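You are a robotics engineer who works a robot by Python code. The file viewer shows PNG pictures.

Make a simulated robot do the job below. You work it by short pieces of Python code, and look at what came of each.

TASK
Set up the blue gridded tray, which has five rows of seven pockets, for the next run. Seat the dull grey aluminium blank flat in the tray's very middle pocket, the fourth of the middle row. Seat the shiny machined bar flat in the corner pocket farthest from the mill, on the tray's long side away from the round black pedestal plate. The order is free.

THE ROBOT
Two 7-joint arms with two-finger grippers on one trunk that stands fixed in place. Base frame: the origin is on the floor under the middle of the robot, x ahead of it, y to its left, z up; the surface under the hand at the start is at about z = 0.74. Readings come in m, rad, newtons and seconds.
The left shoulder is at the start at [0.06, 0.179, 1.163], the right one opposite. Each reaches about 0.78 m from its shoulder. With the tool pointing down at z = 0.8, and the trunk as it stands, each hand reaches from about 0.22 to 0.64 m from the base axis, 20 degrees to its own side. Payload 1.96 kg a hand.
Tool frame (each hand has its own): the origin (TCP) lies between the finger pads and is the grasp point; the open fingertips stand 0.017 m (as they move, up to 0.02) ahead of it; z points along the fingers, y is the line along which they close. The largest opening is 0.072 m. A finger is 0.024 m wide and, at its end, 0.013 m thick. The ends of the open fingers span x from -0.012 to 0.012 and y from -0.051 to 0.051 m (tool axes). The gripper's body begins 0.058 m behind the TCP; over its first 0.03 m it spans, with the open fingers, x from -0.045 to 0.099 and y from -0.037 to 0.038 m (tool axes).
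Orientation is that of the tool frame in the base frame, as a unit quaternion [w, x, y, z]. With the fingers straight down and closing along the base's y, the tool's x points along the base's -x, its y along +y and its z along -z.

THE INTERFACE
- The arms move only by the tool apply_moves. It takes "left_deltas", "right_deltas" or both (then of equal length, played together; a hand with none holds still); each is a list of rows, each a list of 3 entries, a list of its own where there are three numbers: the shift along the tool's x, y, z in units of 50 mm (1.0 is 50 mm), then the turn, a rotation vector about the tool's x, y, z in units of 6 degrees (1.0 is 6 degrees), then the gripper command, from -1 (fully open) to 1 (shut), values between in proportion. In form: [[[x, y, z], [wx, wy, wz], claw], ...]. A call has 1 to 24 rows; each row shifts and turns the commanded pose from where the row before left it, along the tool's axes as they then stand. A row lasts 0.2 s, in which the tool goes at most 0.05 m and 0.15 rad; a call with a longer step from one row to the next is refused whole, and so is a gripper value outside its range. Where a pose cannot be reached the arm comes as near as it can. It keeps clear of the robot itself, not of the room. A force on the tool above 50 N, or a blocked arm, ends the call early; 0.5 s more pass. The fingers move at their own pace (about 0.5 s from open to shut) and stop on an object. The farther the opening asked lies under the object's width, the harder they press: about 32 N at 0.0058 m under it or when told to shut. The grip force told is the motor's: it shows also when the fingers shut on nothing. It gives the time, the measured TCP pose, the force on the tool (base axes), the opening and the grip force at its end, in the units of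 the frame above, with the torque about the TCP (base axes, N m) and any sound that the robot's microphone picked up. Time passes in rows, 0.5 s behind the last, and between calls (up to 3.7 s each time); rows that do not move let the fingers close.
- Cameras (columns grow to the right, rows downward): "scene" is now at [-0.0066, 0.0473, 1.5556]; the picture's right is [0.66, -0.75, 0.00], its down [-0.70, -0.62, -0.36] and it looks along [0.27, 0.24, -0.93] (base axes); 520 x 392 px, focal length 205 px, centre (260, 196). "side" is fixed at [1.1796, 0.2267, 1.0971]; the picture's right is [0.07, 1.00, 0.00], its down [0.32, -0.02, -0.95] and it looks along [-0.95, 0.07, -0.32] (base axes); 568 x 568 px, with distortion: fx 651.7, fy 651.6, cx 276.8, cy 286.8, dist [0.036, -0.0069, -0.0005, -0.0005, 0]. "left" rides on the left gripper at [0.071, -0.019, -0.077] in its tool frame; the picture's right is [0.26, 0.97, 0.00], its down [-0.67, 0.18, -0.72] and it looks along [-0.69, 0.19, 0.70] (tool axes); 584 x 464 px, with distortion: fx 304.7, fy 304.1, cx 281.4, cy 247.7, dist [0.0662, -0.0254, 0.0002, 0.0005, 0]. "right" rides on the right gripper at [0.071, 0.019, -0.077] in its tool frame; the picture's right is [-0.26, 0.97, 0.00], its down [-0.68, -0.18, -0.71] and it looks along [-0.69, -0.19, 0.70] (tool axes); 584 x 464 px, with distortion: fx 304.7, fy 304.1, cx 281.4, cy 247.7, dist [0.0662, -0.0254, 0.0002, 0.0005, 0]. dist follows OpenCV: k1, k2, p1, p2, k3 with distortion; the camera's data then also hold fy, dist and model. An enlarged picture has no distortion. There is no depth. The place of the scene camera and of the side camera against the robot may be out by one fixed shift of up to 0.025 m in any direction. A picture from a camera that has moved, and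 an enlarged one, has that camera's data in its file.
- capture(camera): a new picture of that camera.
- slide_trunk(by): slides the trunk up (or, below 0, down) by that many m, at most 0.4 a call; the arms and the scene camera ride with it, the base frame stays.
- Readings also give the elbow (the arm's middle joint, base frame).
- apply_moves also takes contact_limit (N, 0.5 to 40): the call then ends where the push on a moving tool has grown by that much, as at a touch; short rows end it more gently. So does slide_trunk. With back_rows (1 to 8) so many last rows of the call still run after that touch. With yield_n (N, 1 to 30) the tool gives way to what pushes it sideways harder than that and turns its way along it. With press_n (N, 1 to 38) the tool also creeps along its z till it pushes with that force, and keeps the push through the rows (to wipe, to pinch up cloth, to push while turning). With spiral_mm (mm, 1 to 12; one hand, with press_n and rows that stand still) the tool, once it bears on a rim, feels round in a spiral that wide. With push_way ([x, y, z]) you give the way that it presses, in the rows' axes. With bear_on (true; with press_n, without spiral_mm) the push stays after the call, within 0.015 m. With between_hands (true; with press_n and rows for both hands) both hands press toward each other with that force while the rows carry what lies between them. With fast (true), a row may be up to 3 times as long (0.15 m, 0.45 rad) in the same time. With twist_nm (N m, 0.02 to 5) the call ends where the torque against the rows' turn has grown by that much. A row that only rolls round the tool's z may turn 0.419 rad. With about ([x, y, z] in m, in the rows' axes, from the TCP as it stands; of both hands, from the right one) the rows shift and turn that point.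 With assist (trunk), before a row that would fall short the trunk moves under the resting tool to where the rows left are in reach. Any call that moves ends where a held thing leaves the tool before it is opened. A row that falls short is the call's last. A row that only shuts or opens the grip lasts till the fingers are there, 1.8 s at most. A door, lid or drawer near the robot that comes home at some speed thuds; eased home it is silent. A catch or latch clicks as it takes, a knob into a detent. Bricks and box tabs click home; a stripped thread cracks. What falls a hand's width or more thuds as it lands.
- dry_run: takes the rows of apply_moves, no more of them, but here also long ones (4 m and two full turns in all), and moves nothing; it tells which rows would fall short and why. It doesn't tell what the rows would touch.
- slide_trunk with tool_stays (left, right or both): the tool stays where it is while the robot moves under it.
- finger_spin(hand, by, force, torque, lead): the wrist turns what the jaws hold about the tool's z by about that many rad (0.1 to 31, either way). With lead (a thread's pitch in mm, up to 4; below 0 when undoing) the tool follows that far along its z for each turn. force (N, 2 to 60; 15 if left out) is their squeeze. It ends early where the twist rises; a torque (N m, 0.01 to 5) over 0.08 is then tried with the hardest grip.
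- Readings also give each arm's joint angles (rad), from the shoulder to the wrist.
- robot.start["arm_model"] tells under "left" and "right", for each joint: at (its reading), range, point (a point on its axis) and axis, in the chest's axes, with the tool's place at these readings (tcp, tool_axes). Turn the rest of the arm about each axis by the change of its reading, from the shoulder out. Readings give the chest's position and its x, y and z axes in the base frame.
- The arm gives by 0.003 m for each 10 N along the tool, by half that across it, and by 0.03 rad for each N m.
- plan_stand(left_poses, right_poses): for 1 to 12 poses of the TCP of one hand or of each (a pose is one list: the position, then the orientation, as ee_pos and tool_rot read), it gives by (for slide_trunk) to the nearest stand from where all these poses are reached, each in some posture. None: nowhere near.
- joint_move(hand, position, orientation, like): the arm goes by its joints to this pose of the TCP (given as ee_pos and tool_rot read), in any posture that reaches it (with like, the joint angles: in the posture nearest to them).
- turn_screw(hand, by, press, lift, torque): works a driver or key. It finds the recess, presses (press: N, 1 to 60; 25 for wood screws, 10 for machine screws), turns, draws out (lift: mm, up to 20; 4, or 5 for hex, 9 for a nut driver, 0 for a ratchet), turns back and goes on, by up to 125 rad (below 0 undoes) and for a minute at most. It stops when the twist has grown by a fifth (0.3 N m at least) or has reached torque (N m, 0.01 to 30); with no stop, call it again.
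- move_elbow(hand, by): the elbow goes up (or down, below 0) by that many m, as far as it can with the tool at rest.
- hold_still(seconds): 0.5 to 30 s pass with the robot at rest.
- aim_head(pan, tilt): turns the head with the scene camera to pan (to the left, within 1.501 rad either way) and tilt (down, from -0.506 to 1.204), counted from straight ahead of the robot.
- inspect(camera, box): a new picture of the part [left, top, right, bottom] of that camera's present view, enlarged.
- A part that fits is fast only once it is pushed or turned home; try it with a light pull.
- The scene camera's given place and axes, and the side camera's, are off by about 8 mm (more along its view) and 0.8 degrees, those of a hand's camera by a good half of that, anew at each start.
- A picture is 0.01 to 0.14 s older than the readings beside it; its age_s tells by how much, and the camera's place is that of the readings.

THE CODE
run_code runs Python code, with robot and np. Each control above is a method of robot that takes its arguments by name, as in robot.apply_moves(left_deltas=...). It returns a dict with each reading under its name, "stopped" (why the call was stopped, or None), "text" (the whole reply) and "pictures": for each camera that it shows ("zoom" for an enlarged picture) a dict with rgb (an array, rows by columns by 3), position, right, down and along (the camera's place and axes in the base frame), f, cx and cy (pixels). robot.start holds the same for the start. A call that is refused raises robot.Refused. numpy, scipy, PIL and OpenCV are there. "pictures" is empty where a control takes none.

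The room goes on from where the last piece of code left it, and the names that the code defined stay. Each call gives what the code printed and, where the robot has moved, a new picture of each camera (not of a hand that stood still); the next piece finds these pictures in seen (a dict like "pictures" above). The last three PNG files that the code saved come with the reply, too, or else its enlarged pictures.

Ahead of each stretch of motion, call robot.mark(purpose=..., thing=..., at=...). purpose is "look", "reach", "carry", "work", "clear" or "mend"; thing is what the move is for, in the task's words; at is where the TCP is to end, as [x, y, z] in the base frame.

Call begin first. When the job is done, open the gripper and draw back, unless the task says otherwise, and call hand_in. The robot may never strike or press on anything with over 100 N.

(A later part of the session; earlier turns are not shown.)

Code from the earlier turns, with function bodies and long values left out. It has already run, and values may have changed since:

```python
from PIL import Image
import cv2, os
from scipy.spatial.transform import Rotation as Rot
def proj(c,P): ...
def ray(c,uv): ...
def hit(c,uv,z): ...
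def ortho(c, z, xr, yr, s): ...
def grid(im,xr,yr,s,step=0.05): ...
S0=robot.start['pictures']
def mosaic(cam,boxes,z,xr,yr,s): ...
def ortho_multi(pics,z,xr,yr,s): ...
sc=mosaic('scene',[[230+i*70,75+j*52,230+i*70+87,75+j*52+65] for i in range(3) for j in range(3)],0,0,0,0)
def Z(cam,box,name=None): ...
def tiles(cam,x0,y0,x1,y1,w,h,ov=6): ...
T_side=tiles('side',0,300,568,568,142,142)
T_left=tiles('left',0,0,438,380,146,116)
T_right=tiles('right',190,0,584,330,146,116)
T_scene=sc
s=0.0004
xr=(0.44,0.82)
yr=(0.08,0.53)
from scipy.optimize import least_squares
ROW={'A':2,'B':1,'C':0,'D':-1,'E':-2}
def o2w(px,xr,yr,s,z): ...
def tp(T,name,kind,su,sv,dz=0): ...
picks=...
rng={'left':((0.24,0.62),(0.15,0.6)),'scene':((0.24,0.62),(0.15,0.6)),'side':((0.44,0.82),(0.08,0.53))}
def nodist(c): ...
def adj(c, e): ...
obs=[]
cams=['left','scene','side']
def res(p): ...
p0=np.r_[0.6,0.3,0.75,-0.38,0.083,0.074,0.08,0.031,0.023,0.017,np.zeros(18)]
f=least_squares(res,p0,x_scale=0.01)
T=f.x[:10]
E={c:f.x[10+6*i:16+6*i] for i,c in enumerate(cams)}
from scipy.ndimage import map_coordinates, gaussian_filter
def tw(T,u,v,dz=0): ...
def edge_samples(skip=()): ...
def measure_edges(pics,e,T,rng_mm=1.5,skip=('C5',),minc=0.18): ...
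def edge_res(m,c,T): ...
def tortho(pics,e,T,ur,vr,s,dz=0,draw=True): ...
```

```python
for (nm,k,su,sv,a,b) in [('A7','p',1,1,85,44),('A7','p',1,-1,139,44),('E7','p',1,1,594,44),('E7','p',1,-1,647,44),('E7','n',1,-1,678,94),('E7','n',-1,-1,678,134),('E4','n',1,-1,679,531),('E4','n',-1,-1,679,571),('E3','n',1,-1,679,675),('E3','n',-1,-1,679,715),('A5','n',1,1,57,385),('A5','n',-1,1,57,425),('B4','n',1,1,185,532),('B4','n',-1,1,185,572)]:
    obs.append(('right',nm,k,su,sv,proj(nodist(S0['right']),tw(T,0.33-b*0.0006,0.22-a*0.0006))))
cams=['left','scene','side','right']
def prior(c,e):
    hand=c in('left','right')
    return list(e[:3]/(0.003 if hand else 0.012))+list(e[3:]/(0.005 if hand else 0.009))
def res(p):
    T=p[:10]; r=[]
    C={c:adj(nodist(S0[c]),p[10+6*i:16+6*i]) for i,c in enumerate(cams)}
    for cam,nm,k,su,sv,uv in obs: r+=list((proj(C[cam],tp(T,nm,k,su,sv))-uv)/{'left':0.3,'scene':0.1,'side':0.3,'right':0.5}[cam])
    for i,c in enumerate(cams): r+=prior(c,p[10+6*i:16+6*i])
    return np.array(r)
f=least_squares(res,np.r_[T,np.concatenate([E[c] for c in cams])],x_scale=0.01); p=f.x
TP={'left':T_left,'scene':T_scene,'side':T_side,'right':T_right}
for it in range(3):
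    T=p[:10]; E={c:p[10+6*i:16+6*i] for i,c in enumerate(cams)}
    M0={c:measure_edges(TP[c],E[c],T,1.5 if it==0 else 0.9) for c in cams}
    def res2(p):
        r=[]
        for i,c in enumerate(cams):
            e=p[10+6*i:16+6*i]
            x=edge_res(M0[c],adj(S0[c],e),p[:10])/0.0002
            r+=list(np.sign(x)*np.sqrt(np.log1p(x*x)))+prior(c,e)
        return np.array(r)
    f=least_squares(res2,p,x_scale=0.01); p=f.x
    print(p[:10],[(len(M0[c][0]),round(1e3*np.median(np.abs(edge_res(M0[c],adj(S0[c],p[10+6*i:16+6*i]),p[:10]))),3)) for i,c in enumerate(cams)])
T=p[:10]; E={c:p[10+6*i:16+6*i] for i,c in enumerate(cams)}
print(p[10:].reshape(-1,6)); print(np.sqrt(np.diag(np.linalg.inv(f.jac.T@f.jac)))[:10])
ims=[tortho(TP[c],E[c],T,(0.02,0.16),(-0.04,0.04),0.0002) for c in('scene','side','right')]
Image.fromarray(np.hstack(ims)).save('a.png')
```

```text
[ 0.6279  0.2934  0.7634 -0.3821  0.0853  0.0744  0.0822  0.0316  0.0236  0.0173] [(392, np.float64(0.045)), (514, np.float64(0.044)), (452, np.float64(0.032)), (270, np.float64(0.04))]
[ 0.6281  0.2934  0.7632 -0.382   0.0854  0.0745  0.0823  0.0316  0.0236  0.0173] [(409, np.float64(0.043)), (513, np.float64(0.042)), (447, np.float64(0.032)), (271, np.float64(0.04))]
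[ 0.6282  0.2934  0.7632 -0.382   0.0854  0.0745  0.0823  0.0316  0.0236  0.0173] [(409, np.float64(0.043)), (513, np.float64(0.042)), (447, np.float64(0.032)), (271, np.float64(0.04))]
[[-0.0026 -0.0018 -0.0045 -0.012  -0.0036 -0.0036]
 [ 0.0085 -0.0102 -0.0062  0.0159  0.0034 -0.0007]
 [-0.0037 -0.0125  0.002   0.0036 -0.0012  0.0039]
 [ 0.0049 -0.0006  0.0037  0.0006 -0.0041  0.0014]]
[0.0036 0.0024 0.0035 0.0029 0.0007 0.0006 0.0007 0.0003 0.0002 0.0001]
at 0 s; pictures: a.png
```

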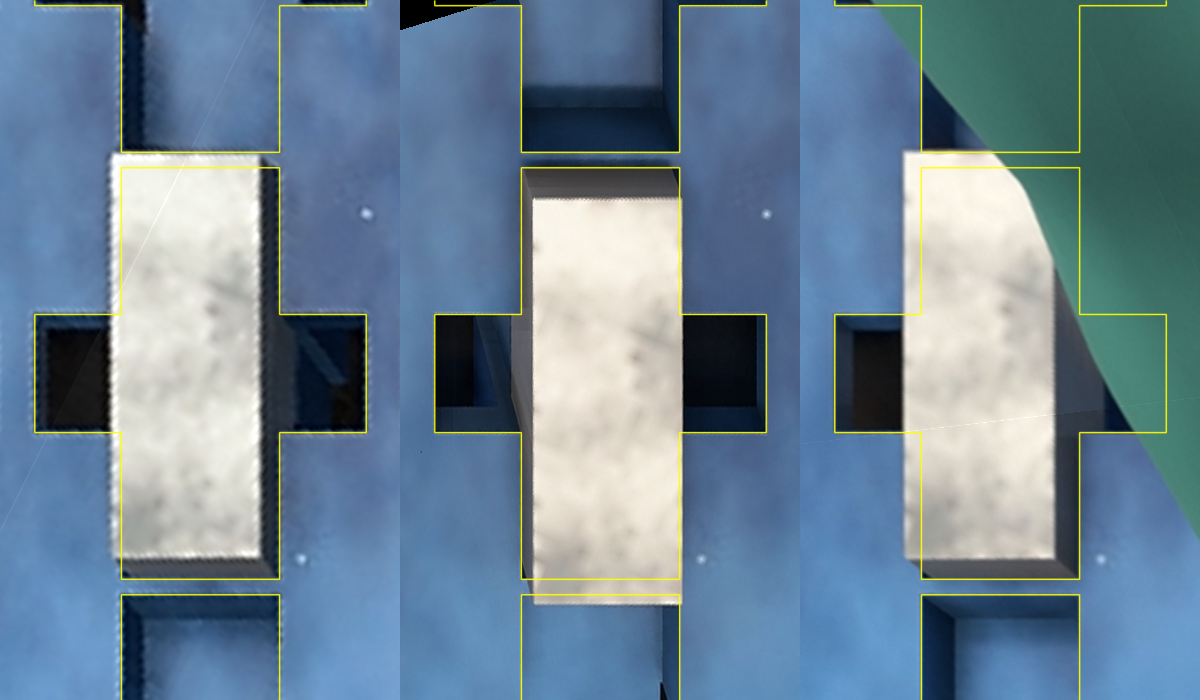

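```python
pa=Z('side',[298,115,393,210],'a.png')
pb=Z('side',[15,50,135,170],'b.png')
pc=Z('left',[110,140,270,300],'c.png')
```

```text
at 0 s; pictures: a.png, b.png, c.png
```

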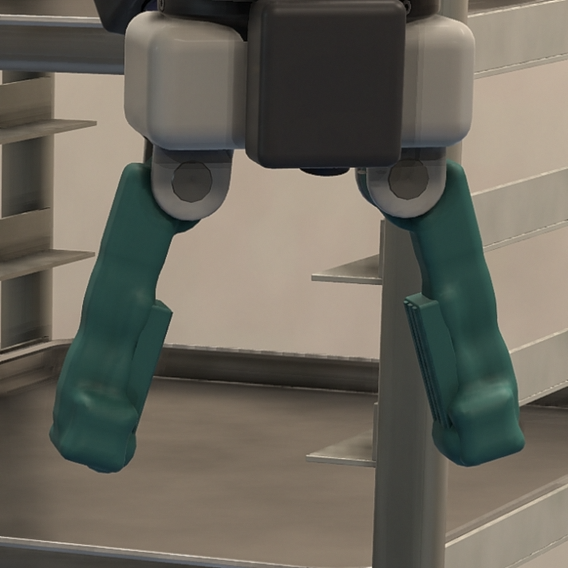

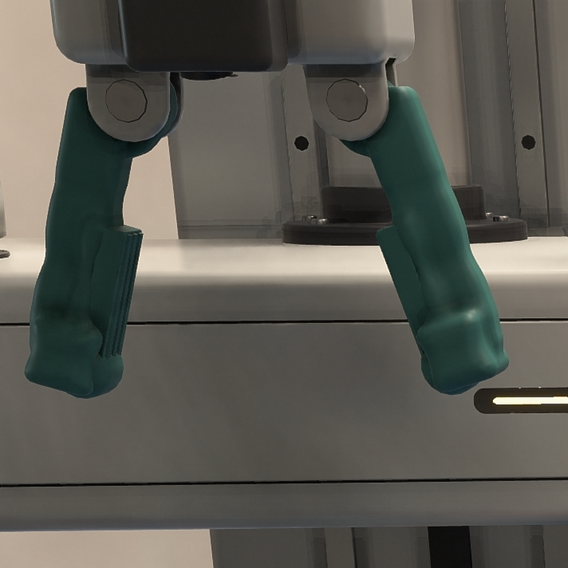

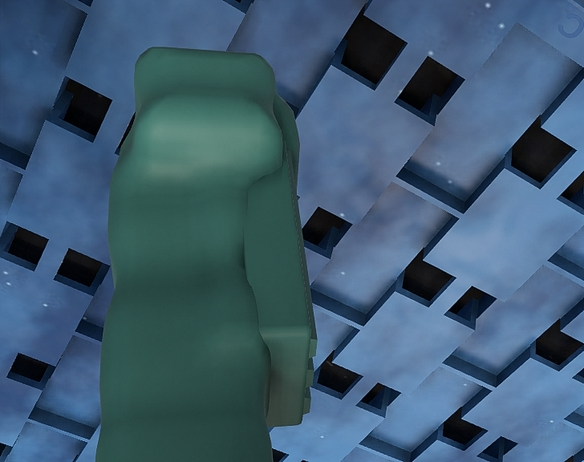

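```python
def wortho(pics,e,z,xr,yr,s):
    return ortho_multi([adj(p,e) for p in pics],z,xr,yr,s)
xr=(0.28,0.44);yr=(-0.02,0.08);s=0.00025
ims=[grid(wortho(TP[c],E[c],0.755,xr,yr,s),xr,yr,s,0.02) for c in('scene','side','right')]
Image.fromarray(np.hstack(ims)).save('a.png')
xr=(0.15,1.0);yr=(-0.35,0.65);s=0.001
Image.fromarray(grid(ortho(adj(S0['scene'],E['scene']),0.745,xr,yr,s),xr,yr,s)).save('b.png')
pd=Z('left',[340,190,470,330],'c.png')
```

```text
at 0 s; pictures: a.png, b.png, c.png
```

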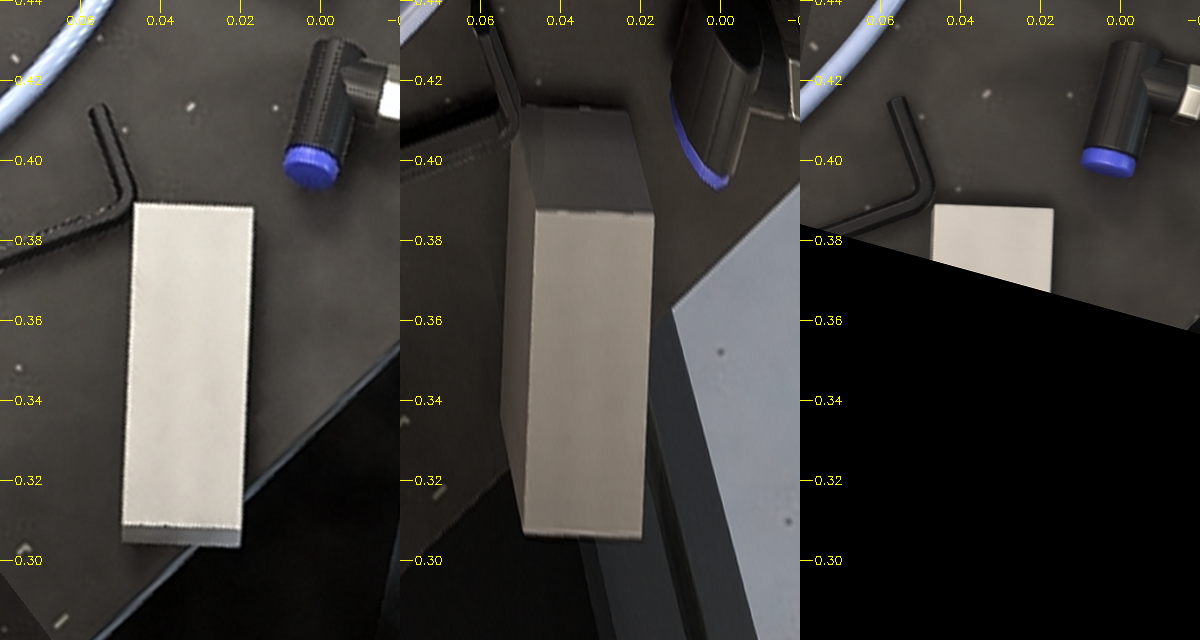

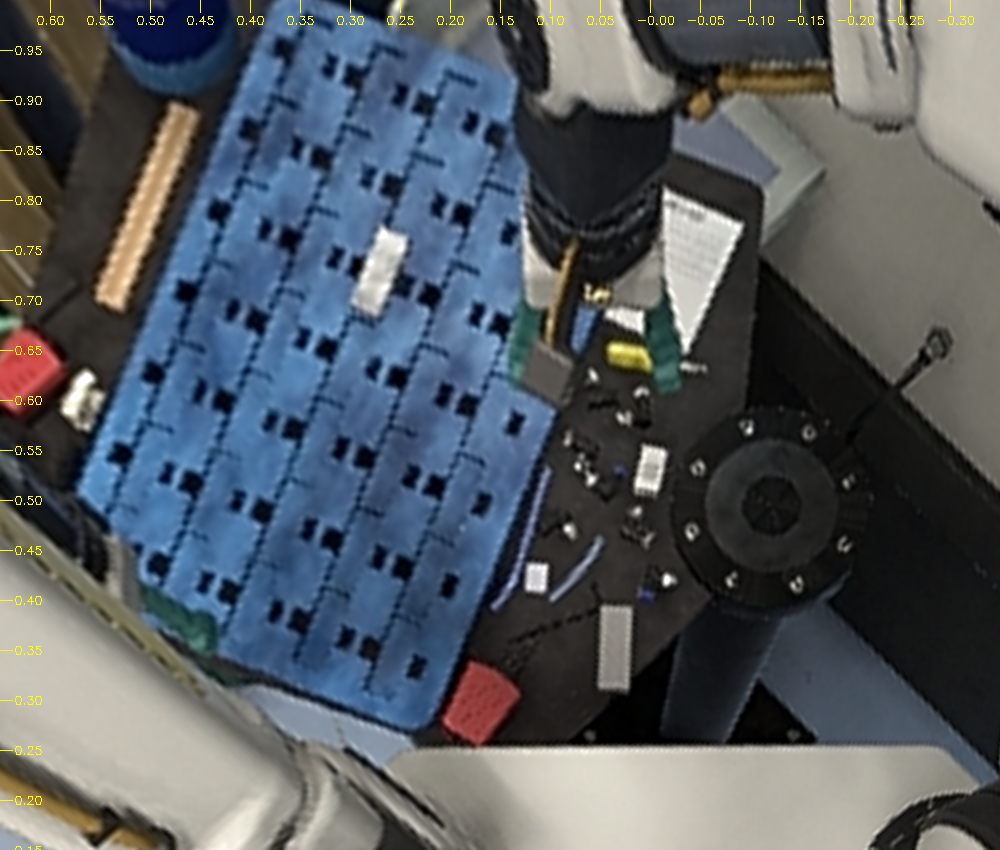

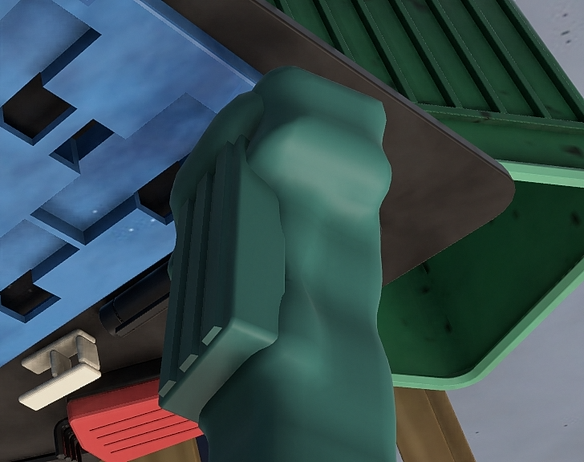

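```python
AM=robot.start['arm_model']
CP0=np.array(robot.start['chest position']); CA0=np.array(robot.start['chest axes']).T
def fk(q,hand='left',dz=0,full=False):
    m=AM[hand]; R=np.eye(3); t=np.zeros(3); pts=[]
    for i in range(7):
        a=np.array(m['axis'][i]); a=a/np.linalg.norm(a); p=np.array(m['point'][i])
        pts.append(R@p+t)
        Ri=Rot.from_rotvec(a*(q[i]-m['at'][i])).as_matrix()
        t=R@(p-Ri@p)+t; R=R@Ri
    P=R@np.array(m['tcp'])+t; Q=R@np.array(m['tool_axes']).T
    c=CP0+[0,0,dz]
    if full: return CA0@P+c,CA0@Q,np.array([CA0@x+c for x in pts])
    return CA0@P+c,CA0@Q
def ik(P,Q,q0,hand='left',dz=0,w=0.002):
    lo,hi=np.array(AM[hand]['range']).T
    def r(q):
        p,R=fk(q,hand,dz); return np.r_[(p-P)*10,Rot.from_matrix(R@Q.T).as_rotvec(),w*(q-q0)]
    f=least_squares(r,np.clip(q0,lo+.03,hi-.03),bounds=(lo+.02,hi-.02)); 
    return f.x,np.linalg.norm(f.fun[:3])/10,np.linalg.norm(f.fun[3:6])
def toolR(yaw,tilt,flip=True):
    # yaw: heading of the part's long axis; tilt: fingers lean toward that heading; flip: camera on the far side
    u=np.array([np.cos(yaw),np.sin(yaw),0]); z=np.sin(tilt)*u-np.cos(tilt)*np.array([0,0,1.])
    x=np.cos(tilt)*u+np.sin(tilt)*np.array([0,0,1.])
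    if not flip: x=-x
    return np.stack([x,np.cross(z,x),z],1)
def quat(R): q=Rot.from_matrix(R).as_quat(); return [float(q[3]),*map(float,q[:3])]
def q2R(q): return Rot.from_quat([q[1],q[2],q[3],q[0]]).as_matrix()
qL=np.array(robot.start['left_joint angles'])
print(fk(qL))
C5=tw(T,T[4],0); C4=tw(T,0,0); A1=tw(T,-3*T[4],2*T[5]); print(C5,C4,A1)
for nm,P in(('C5',C5),('C4',C4)):
  for tilt in ((20,24,27,30,34) if nm=='C5' else (0,5,10,15)):
    for flip in (True,False):
        R=toolR(T[3],np.radians(tilt),flip); tcp=P-0.016*R[:,2]
        r=robot.plan_stand(left_poses=[[*map(float,tcp),*quat(R)],[*map(float,tcp+[0,0,0.03]),*quat(R)]])
        print(nm,tilt,flip,r['text'][:150])
```

```text
(array([0.2729, 0.3849, 0.9634]), array([[-1.    ,  0.0013, -0.0008],
       [ 0.0013,  1.    , -0.0001],
       [ 0.0008, -0.0001, -1.    ]]))
[0.7074 0.2616 0.7632] [0.6282 0.2934 0.7632] [0.446  0.5271 0.7632]
C5 20 True by: None
C5 20 False by: None
C5 24 True by: None
C5 24 False by: None
C5 27 True by: None
C5 27 False by: None
C5 30 True by: None
C5 30 False by: None
C5 34 True by: -0.2
C5 34 False by: -0.2
C4 0 True by: None
C4 0 False by: None
C4 5 True by: None
C4 5 False by: None
C4 10 True by: -0.2
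C4 10 False by: -0.2
C4 15 True by: -0.2
C4 15 False by: -0.2
at 0 s; pictures: scene, side
```

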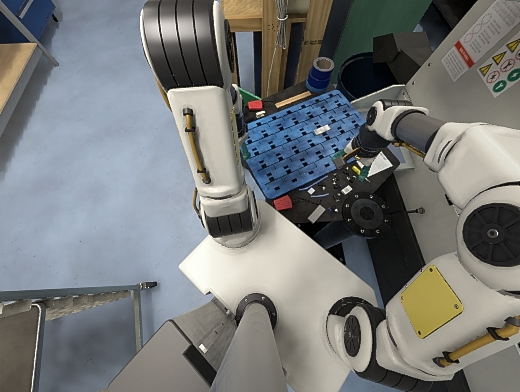

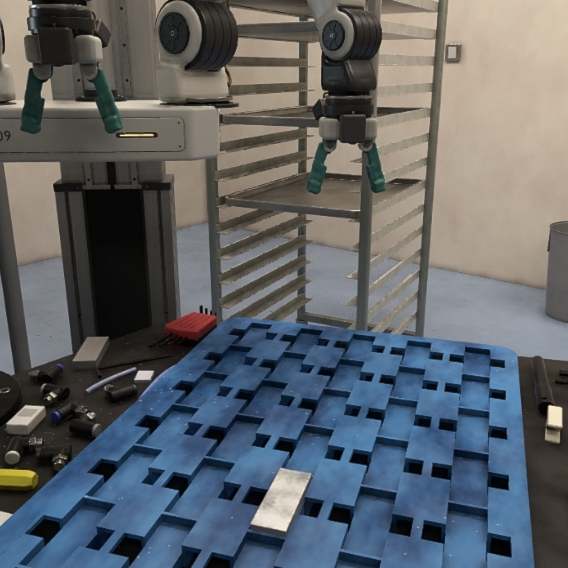

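```python
m=AM['left']; pts=np.array(m['point']); print(np.linalg.norm(pts[3]-pts[1]),np.linalg.norm(pts[5]-pts[3]),np.linalg.norm(np.array(m['tcp'])-pts[5]))
for dz in(-0.1,-0.15,-0.2,-0.25):
  for tilt in (22,26,30,34):
    R=toolR(T[3],np.radians(tilt),False); tcp=C5-0.016*R[:,2]
    q,ep,er=ik(tcp,R,np.array([0.2,1.3,0,0.6,0,0.9,-0.5]),dz=dz)
    print(dz,tilt,q.round(2),round(ep*1e3,1),round(er,3))
for tilt in (26,28,30,31,32,33):
  for du in (0,-0.01,-0.02):
    R=toolR(T[3],np.radians(tilt),True); tcp=tw(T,T[4]+du,0)-0.016*R[:,2]
    r=robot.plan_stand(left_poses=[[*map(float,tcp),*quat(R)]])
    print(tilt,du,r['text'][:150])
# mill
cs=adj(S0['scene'],E['scene']); cr=adj(S0['right'],E['right'])
def tri(*pairs):
    A=np.zeros((3,3));b=np.zeros(3)
    for c,uv in pairs:
        d=ray(c,uv); M=np.eye(3)-np.outer(d,d); A+=M;b+=M@c['position']
    P=np.linalg.solve(A,b); return P,[np.linalg.norm(np.cross(P-c['position'],ray(c,uv))) for c,uv in pairs]
pm=Z('scene',[400,0,520,110],'a.png'); pr=Z('right',[40,330,200,464],'b.png')
```

```text
0.27209827268838 0.3149284045620528 0.18800047872279477
-0.1 22 [ 0.26  1.66  0.55  0.24 -0.35  0.91 -0.61] 2.8 0.045
-0.1 26 [ 0.23  1.65  0.19  0.24  0.11  0.89 -0.71] 0.2 0.002
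-0.1 30 [ 0.29  1.49  0.25  0.57  0.13  0.68 -0.79] 0.0 0.0
-0.1 34 [ 0.35  1.44  0.33  0.71  0.13  0.55 -0.86] 0.0 0.0
-0.15 22 [ 0.24  1.47  0.23  0.4  -0.    0.94 -0.63] 1.0 0.022
-0.15 26 [ 0.26  1.39  0.18  0.55  0.12  0.83 -0.7 ] 0.0 0.0
-0.15 30 [ 0.31  1.33  0.25  0.72  0.13  0.69 -0.76] 0.0 0.0
-0.15 34 [ 0.37  1.29  0.32  0.83  0.13  0.58 -0.82] 0.0 0.0
-0.2 22 [ 0.26  1.3   0.23  0.55 -0.    0.94 -0.61] 1.2 0.033
-0.2 26 [ 0.26  1.27  0.18  0.62  0.12  0.88 -0.68] 0.0 0.0
-0.2 30 [ 0.31  1.21  0.23  0.78  0.13  0.75 -0.73] 0.0 0.0
-0.2 34 [ 0.37  1.17  0.31  0.89  0.15  0.64 -0.79] 0.0 0.0
-0.25 22 [ 0.27  1.17  0.23  0.66 -0.    0.94 -0.59] 2.1 0.065
-0.25 26 [ 0.3   1.18  0.28  0.65 -0.    0.94 -0.62] 0.3 0.01
-0.25 30 [ 0.3   1.12  0.22  0.77  0.14  0.83 -0.7 ] 0.0 0.0
-0.25 34 [ 0.36  1.07  0.28  0.89  0.16  0.72 -0.76] 0.0 0.0
26 0 by: None
26 -0.01 by: None
26 -0.02 by: None
28 0 by: None
28 -0.01 by: None
28 -0.02 by: -0.2
30 0 by: None
30 -0.01 by: None
30 -0.02 by: -0.2
31 0 by: None
31 -0.01 by: -0.2
31 -0.02 by: -0.2
32 0 by: None
32 -0.01 by: -0.2
32 -0.02 by: -0.2
33 0 by: None
33 -0.01 by: -0.2
33 -0.02 by: -0.2
at 0 s; pictures: scene, side, a.png, b.png
```

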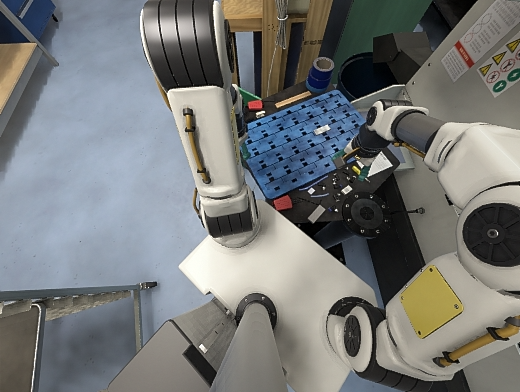

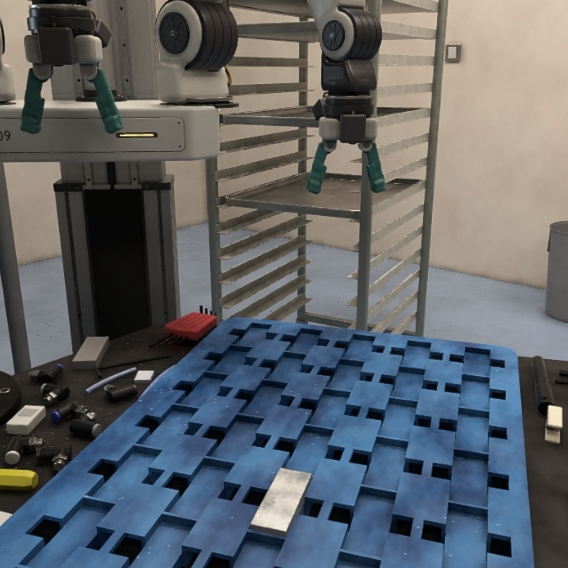

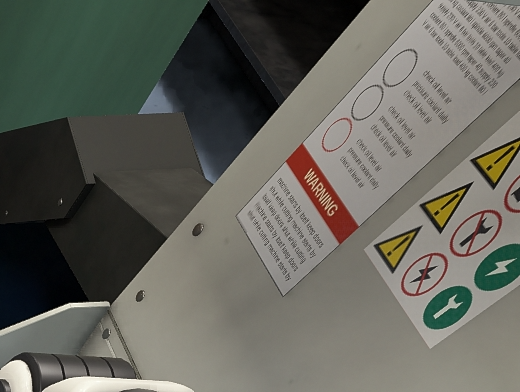

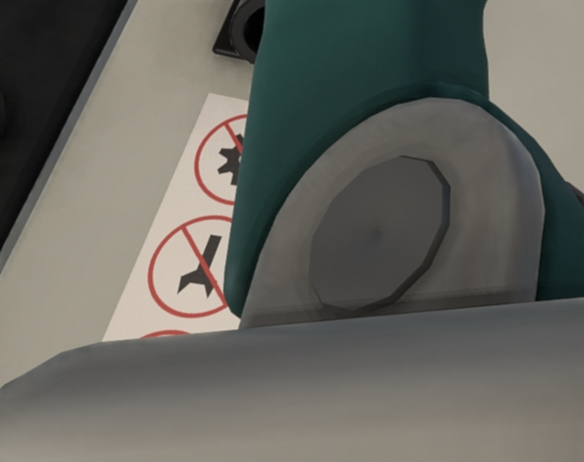

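```python
for uv in[(0,35),(50,57),(97,77)]: print('plinth',hit(cr,uv,0))
# seam at the mill's face, seen by both cameras
pr2=Z('right',[0,120,300,400],'a.png')
ps2=Z('scene',[340,110,470,290],'b.png')
csd=adj(S0['side'],E['side'])
def hitx(c,uv,x):
    d=ray(c,uv); return c['position']+d*(x-c['position'][0])/d[0]
print('chest',tri((csd,(217,107)),(cs,(262,199))))
print([hitx(csd,uv,0.14) for uv in[(100,105),(100,161),(100,183)]])
print('pedestal',tri((cs,(367,214)),(cr,(176,150))))
```

```text
plinth [ 0.331 -0.817  0.   ]
plinth [ 0.4177 -0.717   0.    ]
plinth [ 0.5032 -0.6136  0.    ]
chest (array([0.159 , 0.1911, 1.0534]), [np.float64(0.0187975287029428), np.float64(0.018797528702942757)])
[array([0.14  , 0.0351, 1.0605]), array([0.14  , 0.0274, 0.9779]), array([0.14  , 0.0244, 0.9442])]
pedestal (array([ 0.4969, -0.1276,  0.7347]), [np.float64(0.0004136578736707231), np.float64(0.0004136578736707593)])
at 0 s; pictures: a.png, b.png
```

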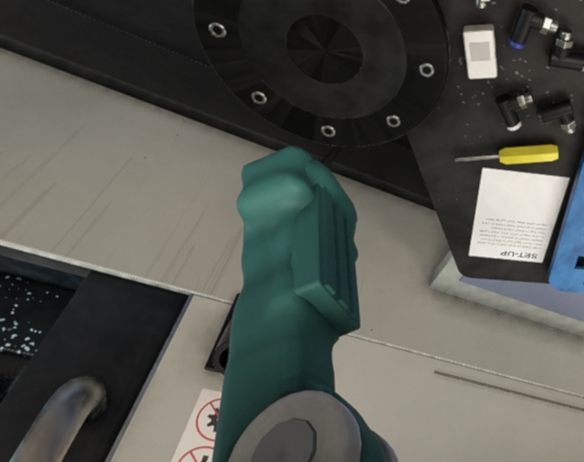

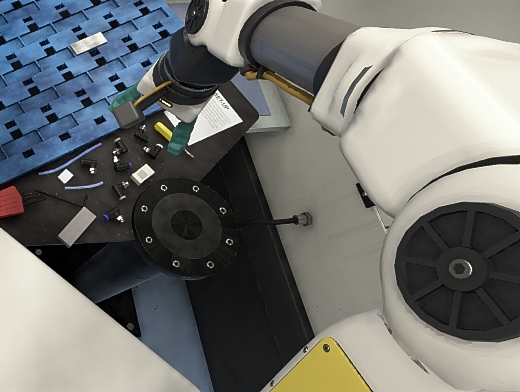

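```python
def claw(op): return float(np.clip(1-op/0.036,-1,1))
def ease(n,k=3):
    w=np.minimum(np.minimum(np.arange(1,n+1),np.arange(n,0,-1)),k).astype(float); return np.cumsum(w)/w.sum()
def poses_line(P0,R0,P1,R1,s):
    rv=Rot.from_matrix(R0.T@R1).as_rotvec()
    return [(P0+(P1-P0)*t,R0@Rot.from_rotvec(rv*t).as_matrix()) for t in s]
def rows_of(P0,R0,poses,cl):
    rows=[];P,R=np.array(P0,float),R0
    if np.isscalar(cl): cl=[cl]*len(poses)
    for (p,r),c in zip(poses,cl):
        rows.append([list(map(float,R.T@(p-P)/0.05)),list(map(float,Rot.from_matrix(R.T@r).as_rotvec()/np.radians(6))),float(c)]); P,R=p,r
    return rows
def pose(r,h='left'): return np.array(r[h+'_ee_pos'],float),q2R(r[h+'_tool_rot'])
def rowmax(rows): return max(np.linalg.norm(r[0])*0.05 for r in rows),max(np.linalg.norm(r[1])*np.radians(6) for r in rows)
BL=np.array([0.3483,0.0331,0.7557]); BLyaw=-0.0388
TB=np.radians(15)
RB=toolR(BLyaw,TB,False)
GB=BL+[0,0,-0.006]-0.019*RB[:,2]; print(GB)
PL,RL=pose(robot.start); PR,RR=pose(robot.start,'right')
n=14
preB=GB+[0,0,0.15+0.045]
rl=rows_of(PL,RL,poses_line(PL,RL,preB,RB,ease(n)),list(np.linspace(-1,claw(0.048),n)))
parkR=np.array([0.33,-0.17,1.058]); RRp=toolR(np.radians(82),0,False)
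rr=rows_of(PR,RR,poses_line(PR,RR,parkR,RRp,ease(n)),-1)
print(rowmax(rl),rowmax(rr))
print(robot.dry_run(left_deltas=rl,right_deltas=rr)['text'])
for dz in(-0.12,-0.15,-0.18):
    print(dz,[x.round(2) if hasattr(x,'round') else x for x in ik(GB,RB,np.array([-0.3,0.6,0,2.1,0,0.3,0.4]),dz=dz)])
    R=toolR(T[3],TB,False); print('  C4',ik(C4-0.018*R[:,2],R,np.array([0.2,1.3,0,0.6,0,0.9,-0.5]),dz=dz)[0].round(2))
    R=toolR(T[3],np.radians(29),False); print('  A1',ik(A1-0.016*R[:,2],R,np.array([0.9,1.0,0,1.3,0,0.6,-1.1]),dz=dz)[0].round(2))
```

```text
[0.3434 0.0333 0.7681]
(np.float64(0.030005157156971354), np.float64(0.02221587204072192)) (np.float64(0.01900047514025784), np.float64(0.11926426141687624))
left hand would fall short: row 6, 7, 8, 9 (row 6: joint 4 at its end (1 is at the shoulder); short by 0.02 m and 0.017 rad; the last pose is in reach with the trunk moved by 0.05 m; with assist the robot looks for a place from which the rows are in reach)
-0.12 [array([-0.19,  0.62,  0.35,  2.35, -1.74,  0.31,  2.12]), np.float64(0.0), np.float64(0.0)]
  C4 [ 0.33  1.17  0.14  1.03  0.05  0.74 -0.7 ]
  A1 [ 1.22  1.1   0.45  1.37  0.18  0.63 -1.54]
-0.15 [array([-0.85,  0.48, -0.3 ,  2.39,  0.02,  0.07,  0.54]), np.float64(0.0), np.float64(0.0)]
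  C4 [ 0.33  1.1   0.13  1.06  0.06  0.78 -0.7 ]
  A1 [ 1.22  1.01  0.44  1.41  0.2   0.67 -1.53]
-0.18 [array([-0.86,  0.36, -0.31,  2.41, -0.14,  0.17,  0.67]), np.float64(0.0), np.float64(0.0)]
  C4 [ 0.32  1.03  0.13  1.08  0.07  0.82 -0.69]
  A1 [ 1.21  0.94  0.43  1.43  0.23  0.72 -1.52]
at 0 s; pictures: scene, side
```

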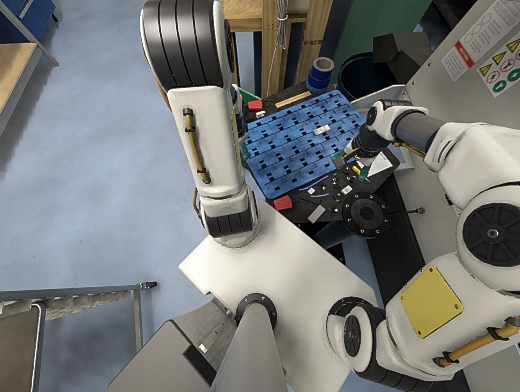

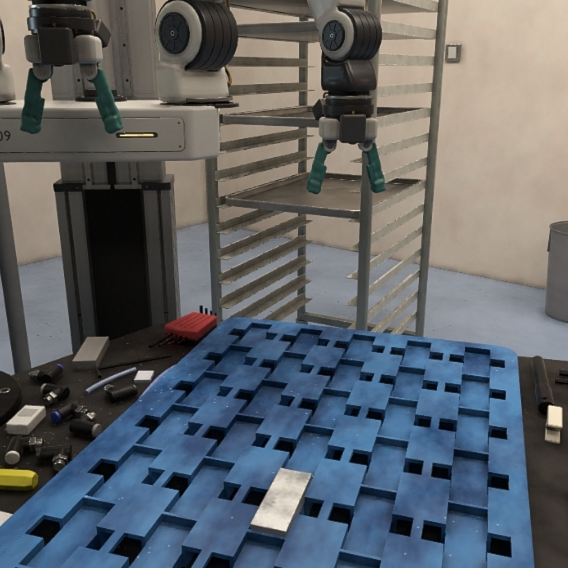

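```python
def poses_arc(P0,R0,P1,R1,s,bulge):
    out=poses_line(P0,R0,P1,R1,s)
    return [(p+np.array(bulge)*4*t*(1-t),r) for (p,r),t in zip(out,s)]
rl=rows_of(PL,RL,poses_arc(PL,RL,preB,RB,ease(n),[0.045,0.008,0]),list(np.linspace(-1,claw(0.048),n)))
d=robot.dry_run(left_deltas=rl,right_deltas=rr)['text']; print(d)
def show(r,h='left'):
    print({k:r[k] for k in r if k in('stopped','time','chest position') or k.startswith(h+'_')})
if 'short' not in d or 'no row' in d.lower():
    robot.mark(purpose='reach',thing='dull grey aluminium blank',at=[float(x) for x in GB+[0,0,0.045]])
    r=robot.apply_moves(left_deltas=rl,right_deltas=rr); print(r['text'])
    V1=dict(r=r,left=tiles('left',146,0,584,380,219,174))
    if r['stopped'] is None:
        r=robot.slide_trunk(by=-0.15); print(r['text'])
```

```text
every row is in reach
time: 4.6
left_ee_pos: [0.3434, 0.0334, 0.9646]
left_tool_rot: [0.132, 0.02, 0.991, -0.001]
left_contact_force: [1.0, 0.0, -0.6]
left_moment: [0.04, -0.01, -0.01]
left_opening: 0.048
left_finger_force: 0.0
left_joint angles: [-0.597, 0.274, -0.045, 2.414, -0.494, 0.253, 0.983]
left_elbow: [0.149, 0.1215, 1.4136]
right_ee_pos: [0.3274, -0.1715, 1.0594]
right_tool_rot: [0.0, -0.656, 0.755, 0.0]
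right_contact_force: [0.0, -0.3, -0.3]
right_moment: [-0.01, -0.02, -0.02]
right_opening: 0.0722
right_finger_force: 0.0
right_joint angles: [-0.007, -0.079, 0.024, 2.395, 0.003, 0.826, -1.401]
right_elbow: [0.0716, -0.1781, 1.4331]
left joints allow a turn about the tool's z of: [4.538, -3.491]
right joints allow a turn about the tool's z of: [4.363, -1.571]
trunk travel left (down, up): [-0.708, 0.282]
chest position: [0.0003, -0.0, 1.1617]
chest axes: [[1.0, 0.0, -0.0008], [0.0, 1.0, 0.0003], [0.0008, -0.0003, 1.0]]
head pan, tilt: [0.723, 1.201]
time: 7.0
left_ee_pos: [0.3438, 0.0335, 0.8145]
left_tool_rot: [0.131, 0.02, 0.991, -0.001]
left_contact_force: [-0.3, 0.5, 0.3]
left_moment: [-0.06, 0.02, -0.02]
left_opening: 0.048
left_finger_force: 0.2
left_joint angles: [-0.581, 0.281, -0.031, 2.416, -0.517, 0.248, 1.0]
left_elbow: [0.1482, 0.1204, 1.2645]
right_ee_pos: [0.3276, -0.17, 0.9087]
right_tool_rot: [0.0, -0.656, 0.755, 0.0]
right_contact_force: [-0.1, -0.5, -0.4]
right_moment: [0.01, 0.01, 0.01]
right_opening: 0.0722
right_finger_force: 0.0
right_joint angles: [-0.03, -0.075, 0.003, 2.395, 0.0, 0.82, -1.398]
right_elbow: [0.0728, -0.1789, 1.2874]
trunk travel left (down, up): [-0.558, 0.432]
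chest position: [0.0017, -0.0002, 1.0135]
chest axes: [[1.0, 0.0, -0.0011], [0.0, 1.0, 0.0004], [0.0011, -0.0004, 1.0]]
head pan, tilt: [0.723, 1.201]
at 7 s; pictures: scene, right, left, side, 111_zoom.png, 112_zoom.png, 113_zoom.png
```

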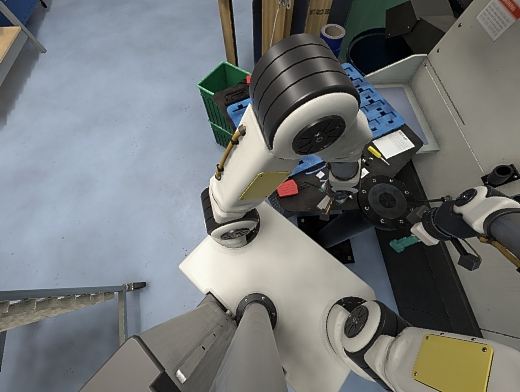

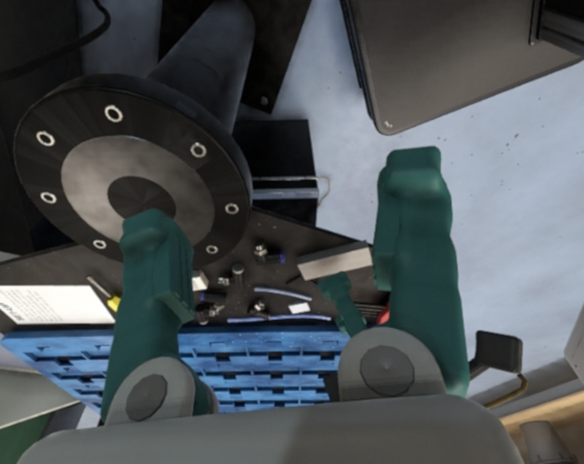

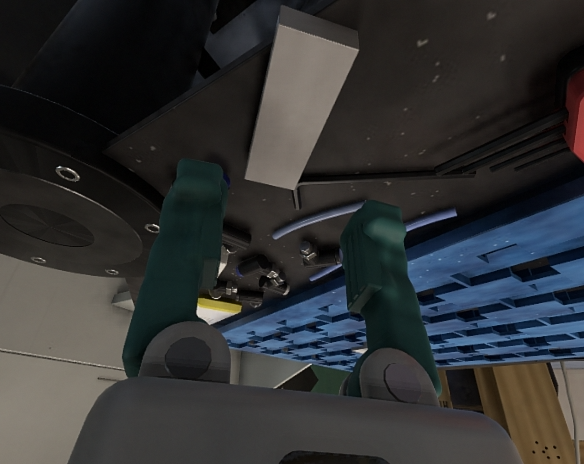

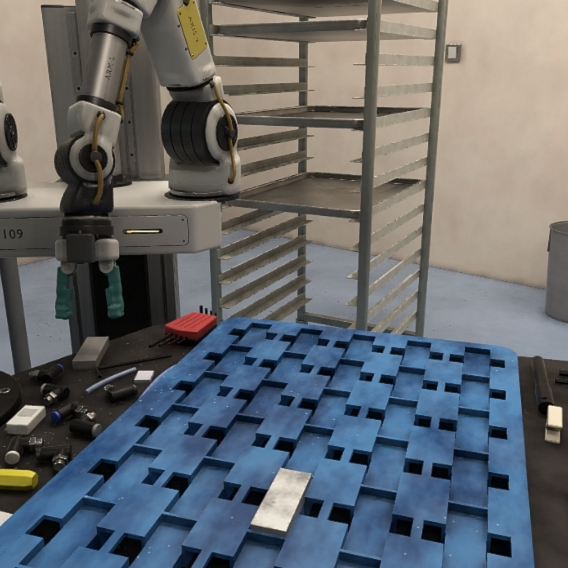

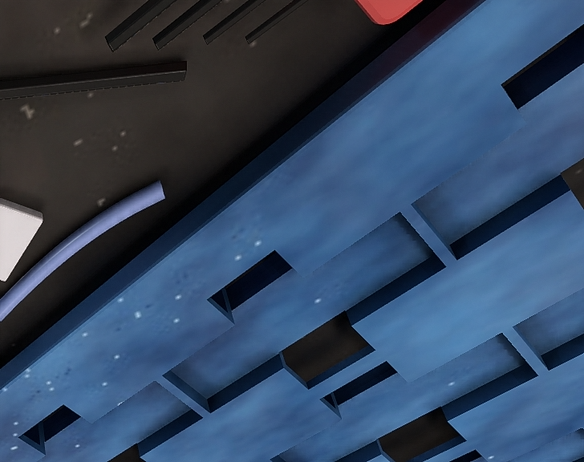

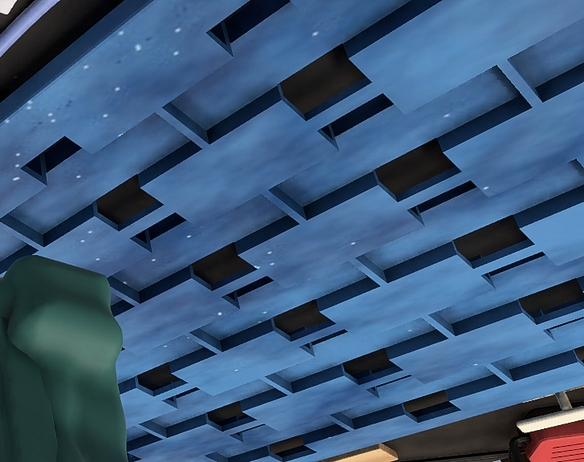

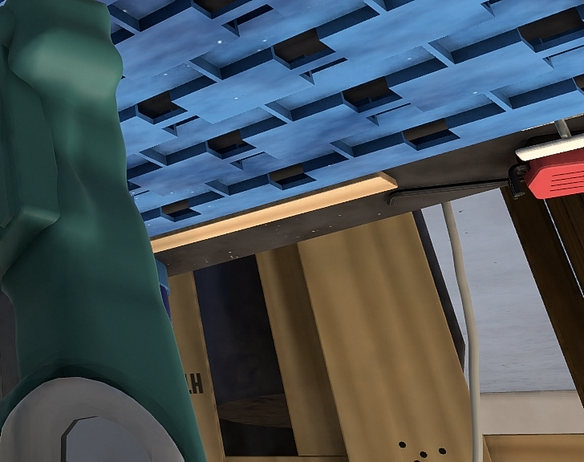

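```python
r2=r
V2=dict(r=r,left=tiles('left',146,0,584,380,219,174),right=tiles('right',0,200,400,420,146,116))
fa=Z('right',[290,255,388,333],'a.png')
fb=Z('side',[40,255,140,375],'b.png')
fc=Z('left',[170,0,440,215],'c.png')
S2=dict(seen)
```

```text
at 7 s; pictures: a.png, b.png, c.png
```

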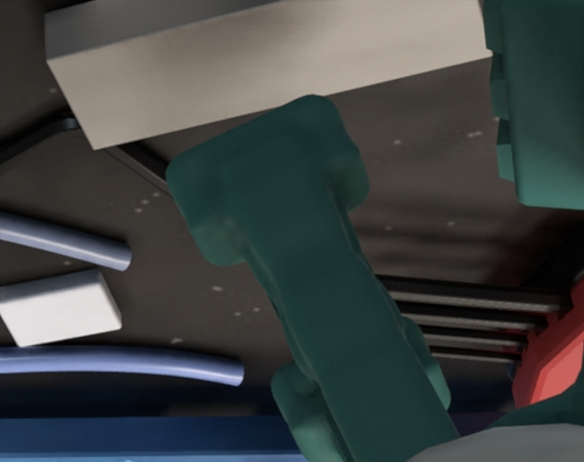

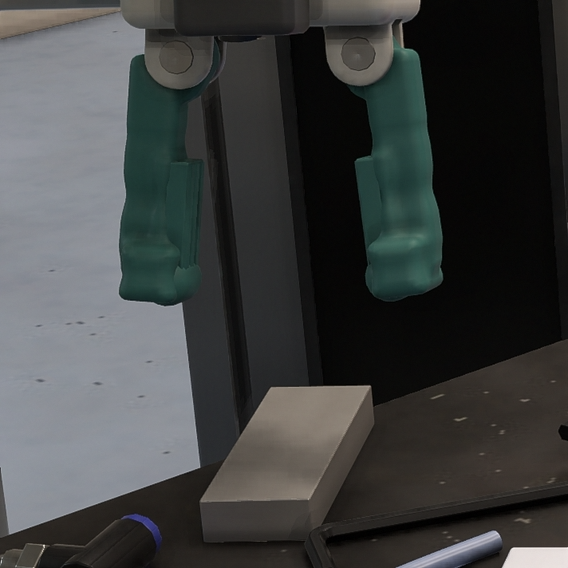

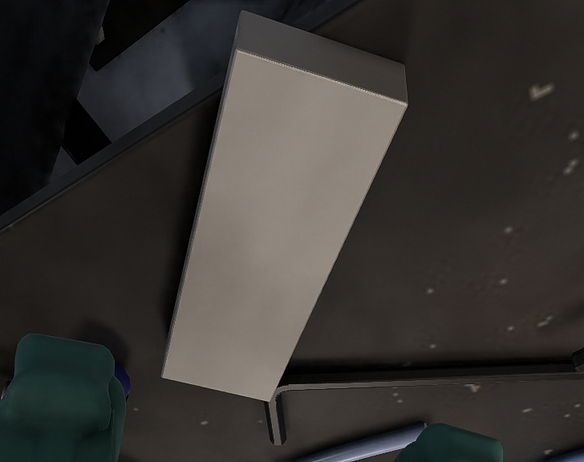

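```python
def camvec(c,uv):
    d=ray(c,uv); return np.array([d@c['right'],d@c['down'],d@c['along']])
def camvecP(c,P):
    d=P-c['position']; d/=np.linalg.norm(d); return np.array([d@c['right'],d@c['down'],d@c['along']])
def base(p): return {k:p[k] for k in('position','right','down','along','f','cx','cy')}
views=[]
for c in cams: views.append(dict(cam=c,pics=TP[c],c=base(TP[c][0]),m=M0[c],pts=[],n=np.zeros(6)))
def addb(vw,lst):
    for (su,sv,sz,a,b) in lst:
        vw['pts'].append((su,sv,sz,camvecP(adj(vw['c'],E[vw['cam']]),o2w((a,b),(0.28,0.44),(-0.02,0.08),0.00025,0.755))))
addb(views[1],[(1,1,0,134,203),(1,-1,0,254,207),(-1,1,0,122,526),(-1,-1,0,241,527)])
addb(views[2],[(1,1,0,135,211),(1,-1,0,254,214),(-1,1,0,124,533),(-1,-1,0,242,536)])
addb(views[3],[(1,1,0,134,205),(1,-1,0,253,209)])
def fit_view_pose(vw,T,rngs=(3.0,1.5,0.9),skip=('C5',),sig=(0.002,0.006)):
    # the view's own small pose error, with the tray held
    for rg in rngs:
        e=E[vw['cam']]+vw['n']; vw['m']=measure_edges(vw['pics'],e,T,rg,skip)
        if len(vw['m'][0])<10: print('few edges'); return
        def rs(n):
            x=edge_res(vw['m'],adj(vw['c'],E[vw['cam']]+n),T)/(0.0002*max(1,rg))
            return np.r_[np.sign(x)*np.sqrt(np.log1p(x*x)),n[:3]/sig[0],n[3:]/sig[1]]
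        vw['n']=least_squares(rs,vw['n'],x_scale=0.01).x
    x=edge_res(vw['m'],adj(vw['c'],E[vw['cam']]+vw['n']),T)
    print(vw['cam'],len(x),'med mm',round(1e3*np.median(np.abs(x)),3),vw['n'])
v1=dict(cam='left',pics=V1['left'],c=base(V1['left'][0]),pts=[],n=np.zeros(6)); fit_view_pose(v1,T,(5,3,1.5,0.9))
v2=dict(cam='left',pics=V2['left'],c=base(V2['left'][0]),pts=[],n=np.zeros(6))
for (su,sv,sz,a,b) in[(-1,-1,0,237,49),(-1,1,0,408,104),(1,-1,0,162,377),(1,1,0,271,401),(-1,-1,1,242,11),(-1,1,1,405,64)]: v2['pts'].append((su,sv,sz,camvec(fc,(a,b))))
v2['m']=None
v3=dict(cam='right',pics=V2['right'],c=base(V2['right'][0]),pts=[],n=np.zeros(6),m=None)
for (su,sv,sz,a,b) in[(1,-1,0,47,62),(1,1,0,95,149)]: v3['pts'].append((su,sv,sz,camvec(fa,(a,b))))
views+=[v1,v2,v3]
def bp(B,su,sv,sz):
    x,y,z,a,L,W,H=B; u=su*L/2; v=sv*W/2
    return np.array([x+u*np.cos(a)-v*np.sin(a),y+u*np.sin(a)+v*np.cos(a),z-sz*H])
B=np.r_[BL,BLyaw,0.08,0.03,0.012]
def bundle():
    global T,E,B
    def unpack(p):
        return p[:10],{c:p[10+6*i:16+6*i] for i,c in enumerate(cams)},p[34:41],p[41:].reshape(-1,6)
    def rs(p):
        T,E,B,Nn=unpack(p); r=[]
        for c in cams: r.append(prior(c,E[c]))
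        for vw,n in zip(views,Nn):
            c=adj(vw['c'],E[vw['cam']]+n); r.append(n[:3]/0.0007); r.append(n[3:]/0.002)
            if vw['m'] is not None:
                x=edge_res(vw['m'],c,T)/0.0002; r.append(np.sign(x)*np.sqrt(np.log1p(x*x)))
            for su,sv,sz,d in vw['pts']:
                P=bp(B,su,sv,sz); r.append((camvecP(c,P)-d)*np.linalg.norm(P-c['position'])/0.0002)
        return np.concatenate(r)
    p=np.r_[T,np.concatenate([E[c] for c in cams]),B,np.concatenate([v['n'] for v in views])]
    f=least_squares(rs,p,x_scale=0.01,max_nfev=40)
    T,E,B,Nn=unpack(f.x)
    for v,n in zip(views,Nn): v['n']=n
    sd=np.sqrt(np.diag(np.linalg.inv(f.jac.T@f.jac)))
    print('T',T,'\n sd',sd[:10]); print('B',B,'\n sd',sd[34:41])
    for c in cams: print(c,E[c])
    print(Nn)
bundle()
```

```text
left 371 med mm 0.052 [ 0.0018  0.0022  0.002  -0.     -0.0012  0.0019]
T [ 0.6297  0.2923  0.7596 -0.3863  0.0859  0.0749  0.0828  0.0318  0.0238  0.0174] 
 sd [0.0012 0.0015 0.0021 0.002  0.0002 0.0002 0.0002 0.0001 0.0001 0.    ]
B [ 0.3468  0.0315  0.752  -0.0405  0.0807  0.0298  0.0124] 
 sd [0.001  0.0012 0.0021 0.0024 0.0002 0.0001 0.0004]
left [-0.0014 -0.0025 -0.0037 -0.0115 -0.0069 -0.0001]
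scene [ 0.0063 -0.0082 -0.0085  0.0152  0.0047  0.0031]
side [-0.0071 -0.0096 -0.0023  0.0034  0.0026  0.005 ]
right [ 0.0029 -0.002   0.0036  0.0001 -0.0067  0.004 ]
[[ 0.0001 -0.001  -0.     -0.0004  0.0002 -0.0006]
 [ 0.     -0.     -0.      0.0008  0.0002  0.0002]
 [-0.     -0.     -0.      0.0002  0.0001  0.0002]
 [ 0.0004 -0.0001  0.0003  0.0006 -0.0004  0.0003]
 [-0.0002  0.      0.0001 -0.0002 -0.0016  0.0005]
 [-0.      0.0009 -0.0003 -0.0012  0.0003  0.0001]
 [-0.0002  0.     -0.0001 -0.0006 -0.0006  0.0003]]
at 7 s; pictures: none, as the robot has not moved
```

```python
def drawbox(im,c,P,R,lo,hi,col=(255,255,0)):
    V=np.array([[x,y,z] for x in(lo[0],hi[0]) for y in(lo[1],hi[1]) for z in(lo[2],hi[2])])
    uv=proj(c,V@R.T+P)
    for i in range(8):
        for j in range(i):
            if bin(i^j).count('1')==1: cv2.line(im,tuple((uv[i]*16).astype(int)),tuple((uv[j]*16).astype(int)),col,1,cv2.LINE_AA,4)
P2,R2=pose(r2)
fd=Z('left',[150,140,420,355])
for nm,pic,e in(('a.png',fa,E['right']+v3['n']),('b.png',fb,E['side']),('c.png',fd,E['left']+v2['n'])):
    im=pic['rgb'].copy(); c=adj(pic,e)
    for s in(-1,1): drawbox(im,c,P2,R2,(-0.012,s*0.024,0.007),(0.012,s*0.037,0.019))
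    a=B[3]; Rb=Rot.from_euler('z',a).as_matrix()
    drawbox(im,c,B[:3],Rb,(-B[4]/2,-B[5]/2,-B[6]),(B[4]/2,B[5]/2,0),(255,0,0))
    Image.fromarray(im).resize((im.shape[1]*3//2,im.shape[0]*3//2),Image.BICUBIC).save(nm)
```

```text
at 7 s; pictures: a.png, b.png, c.png
```

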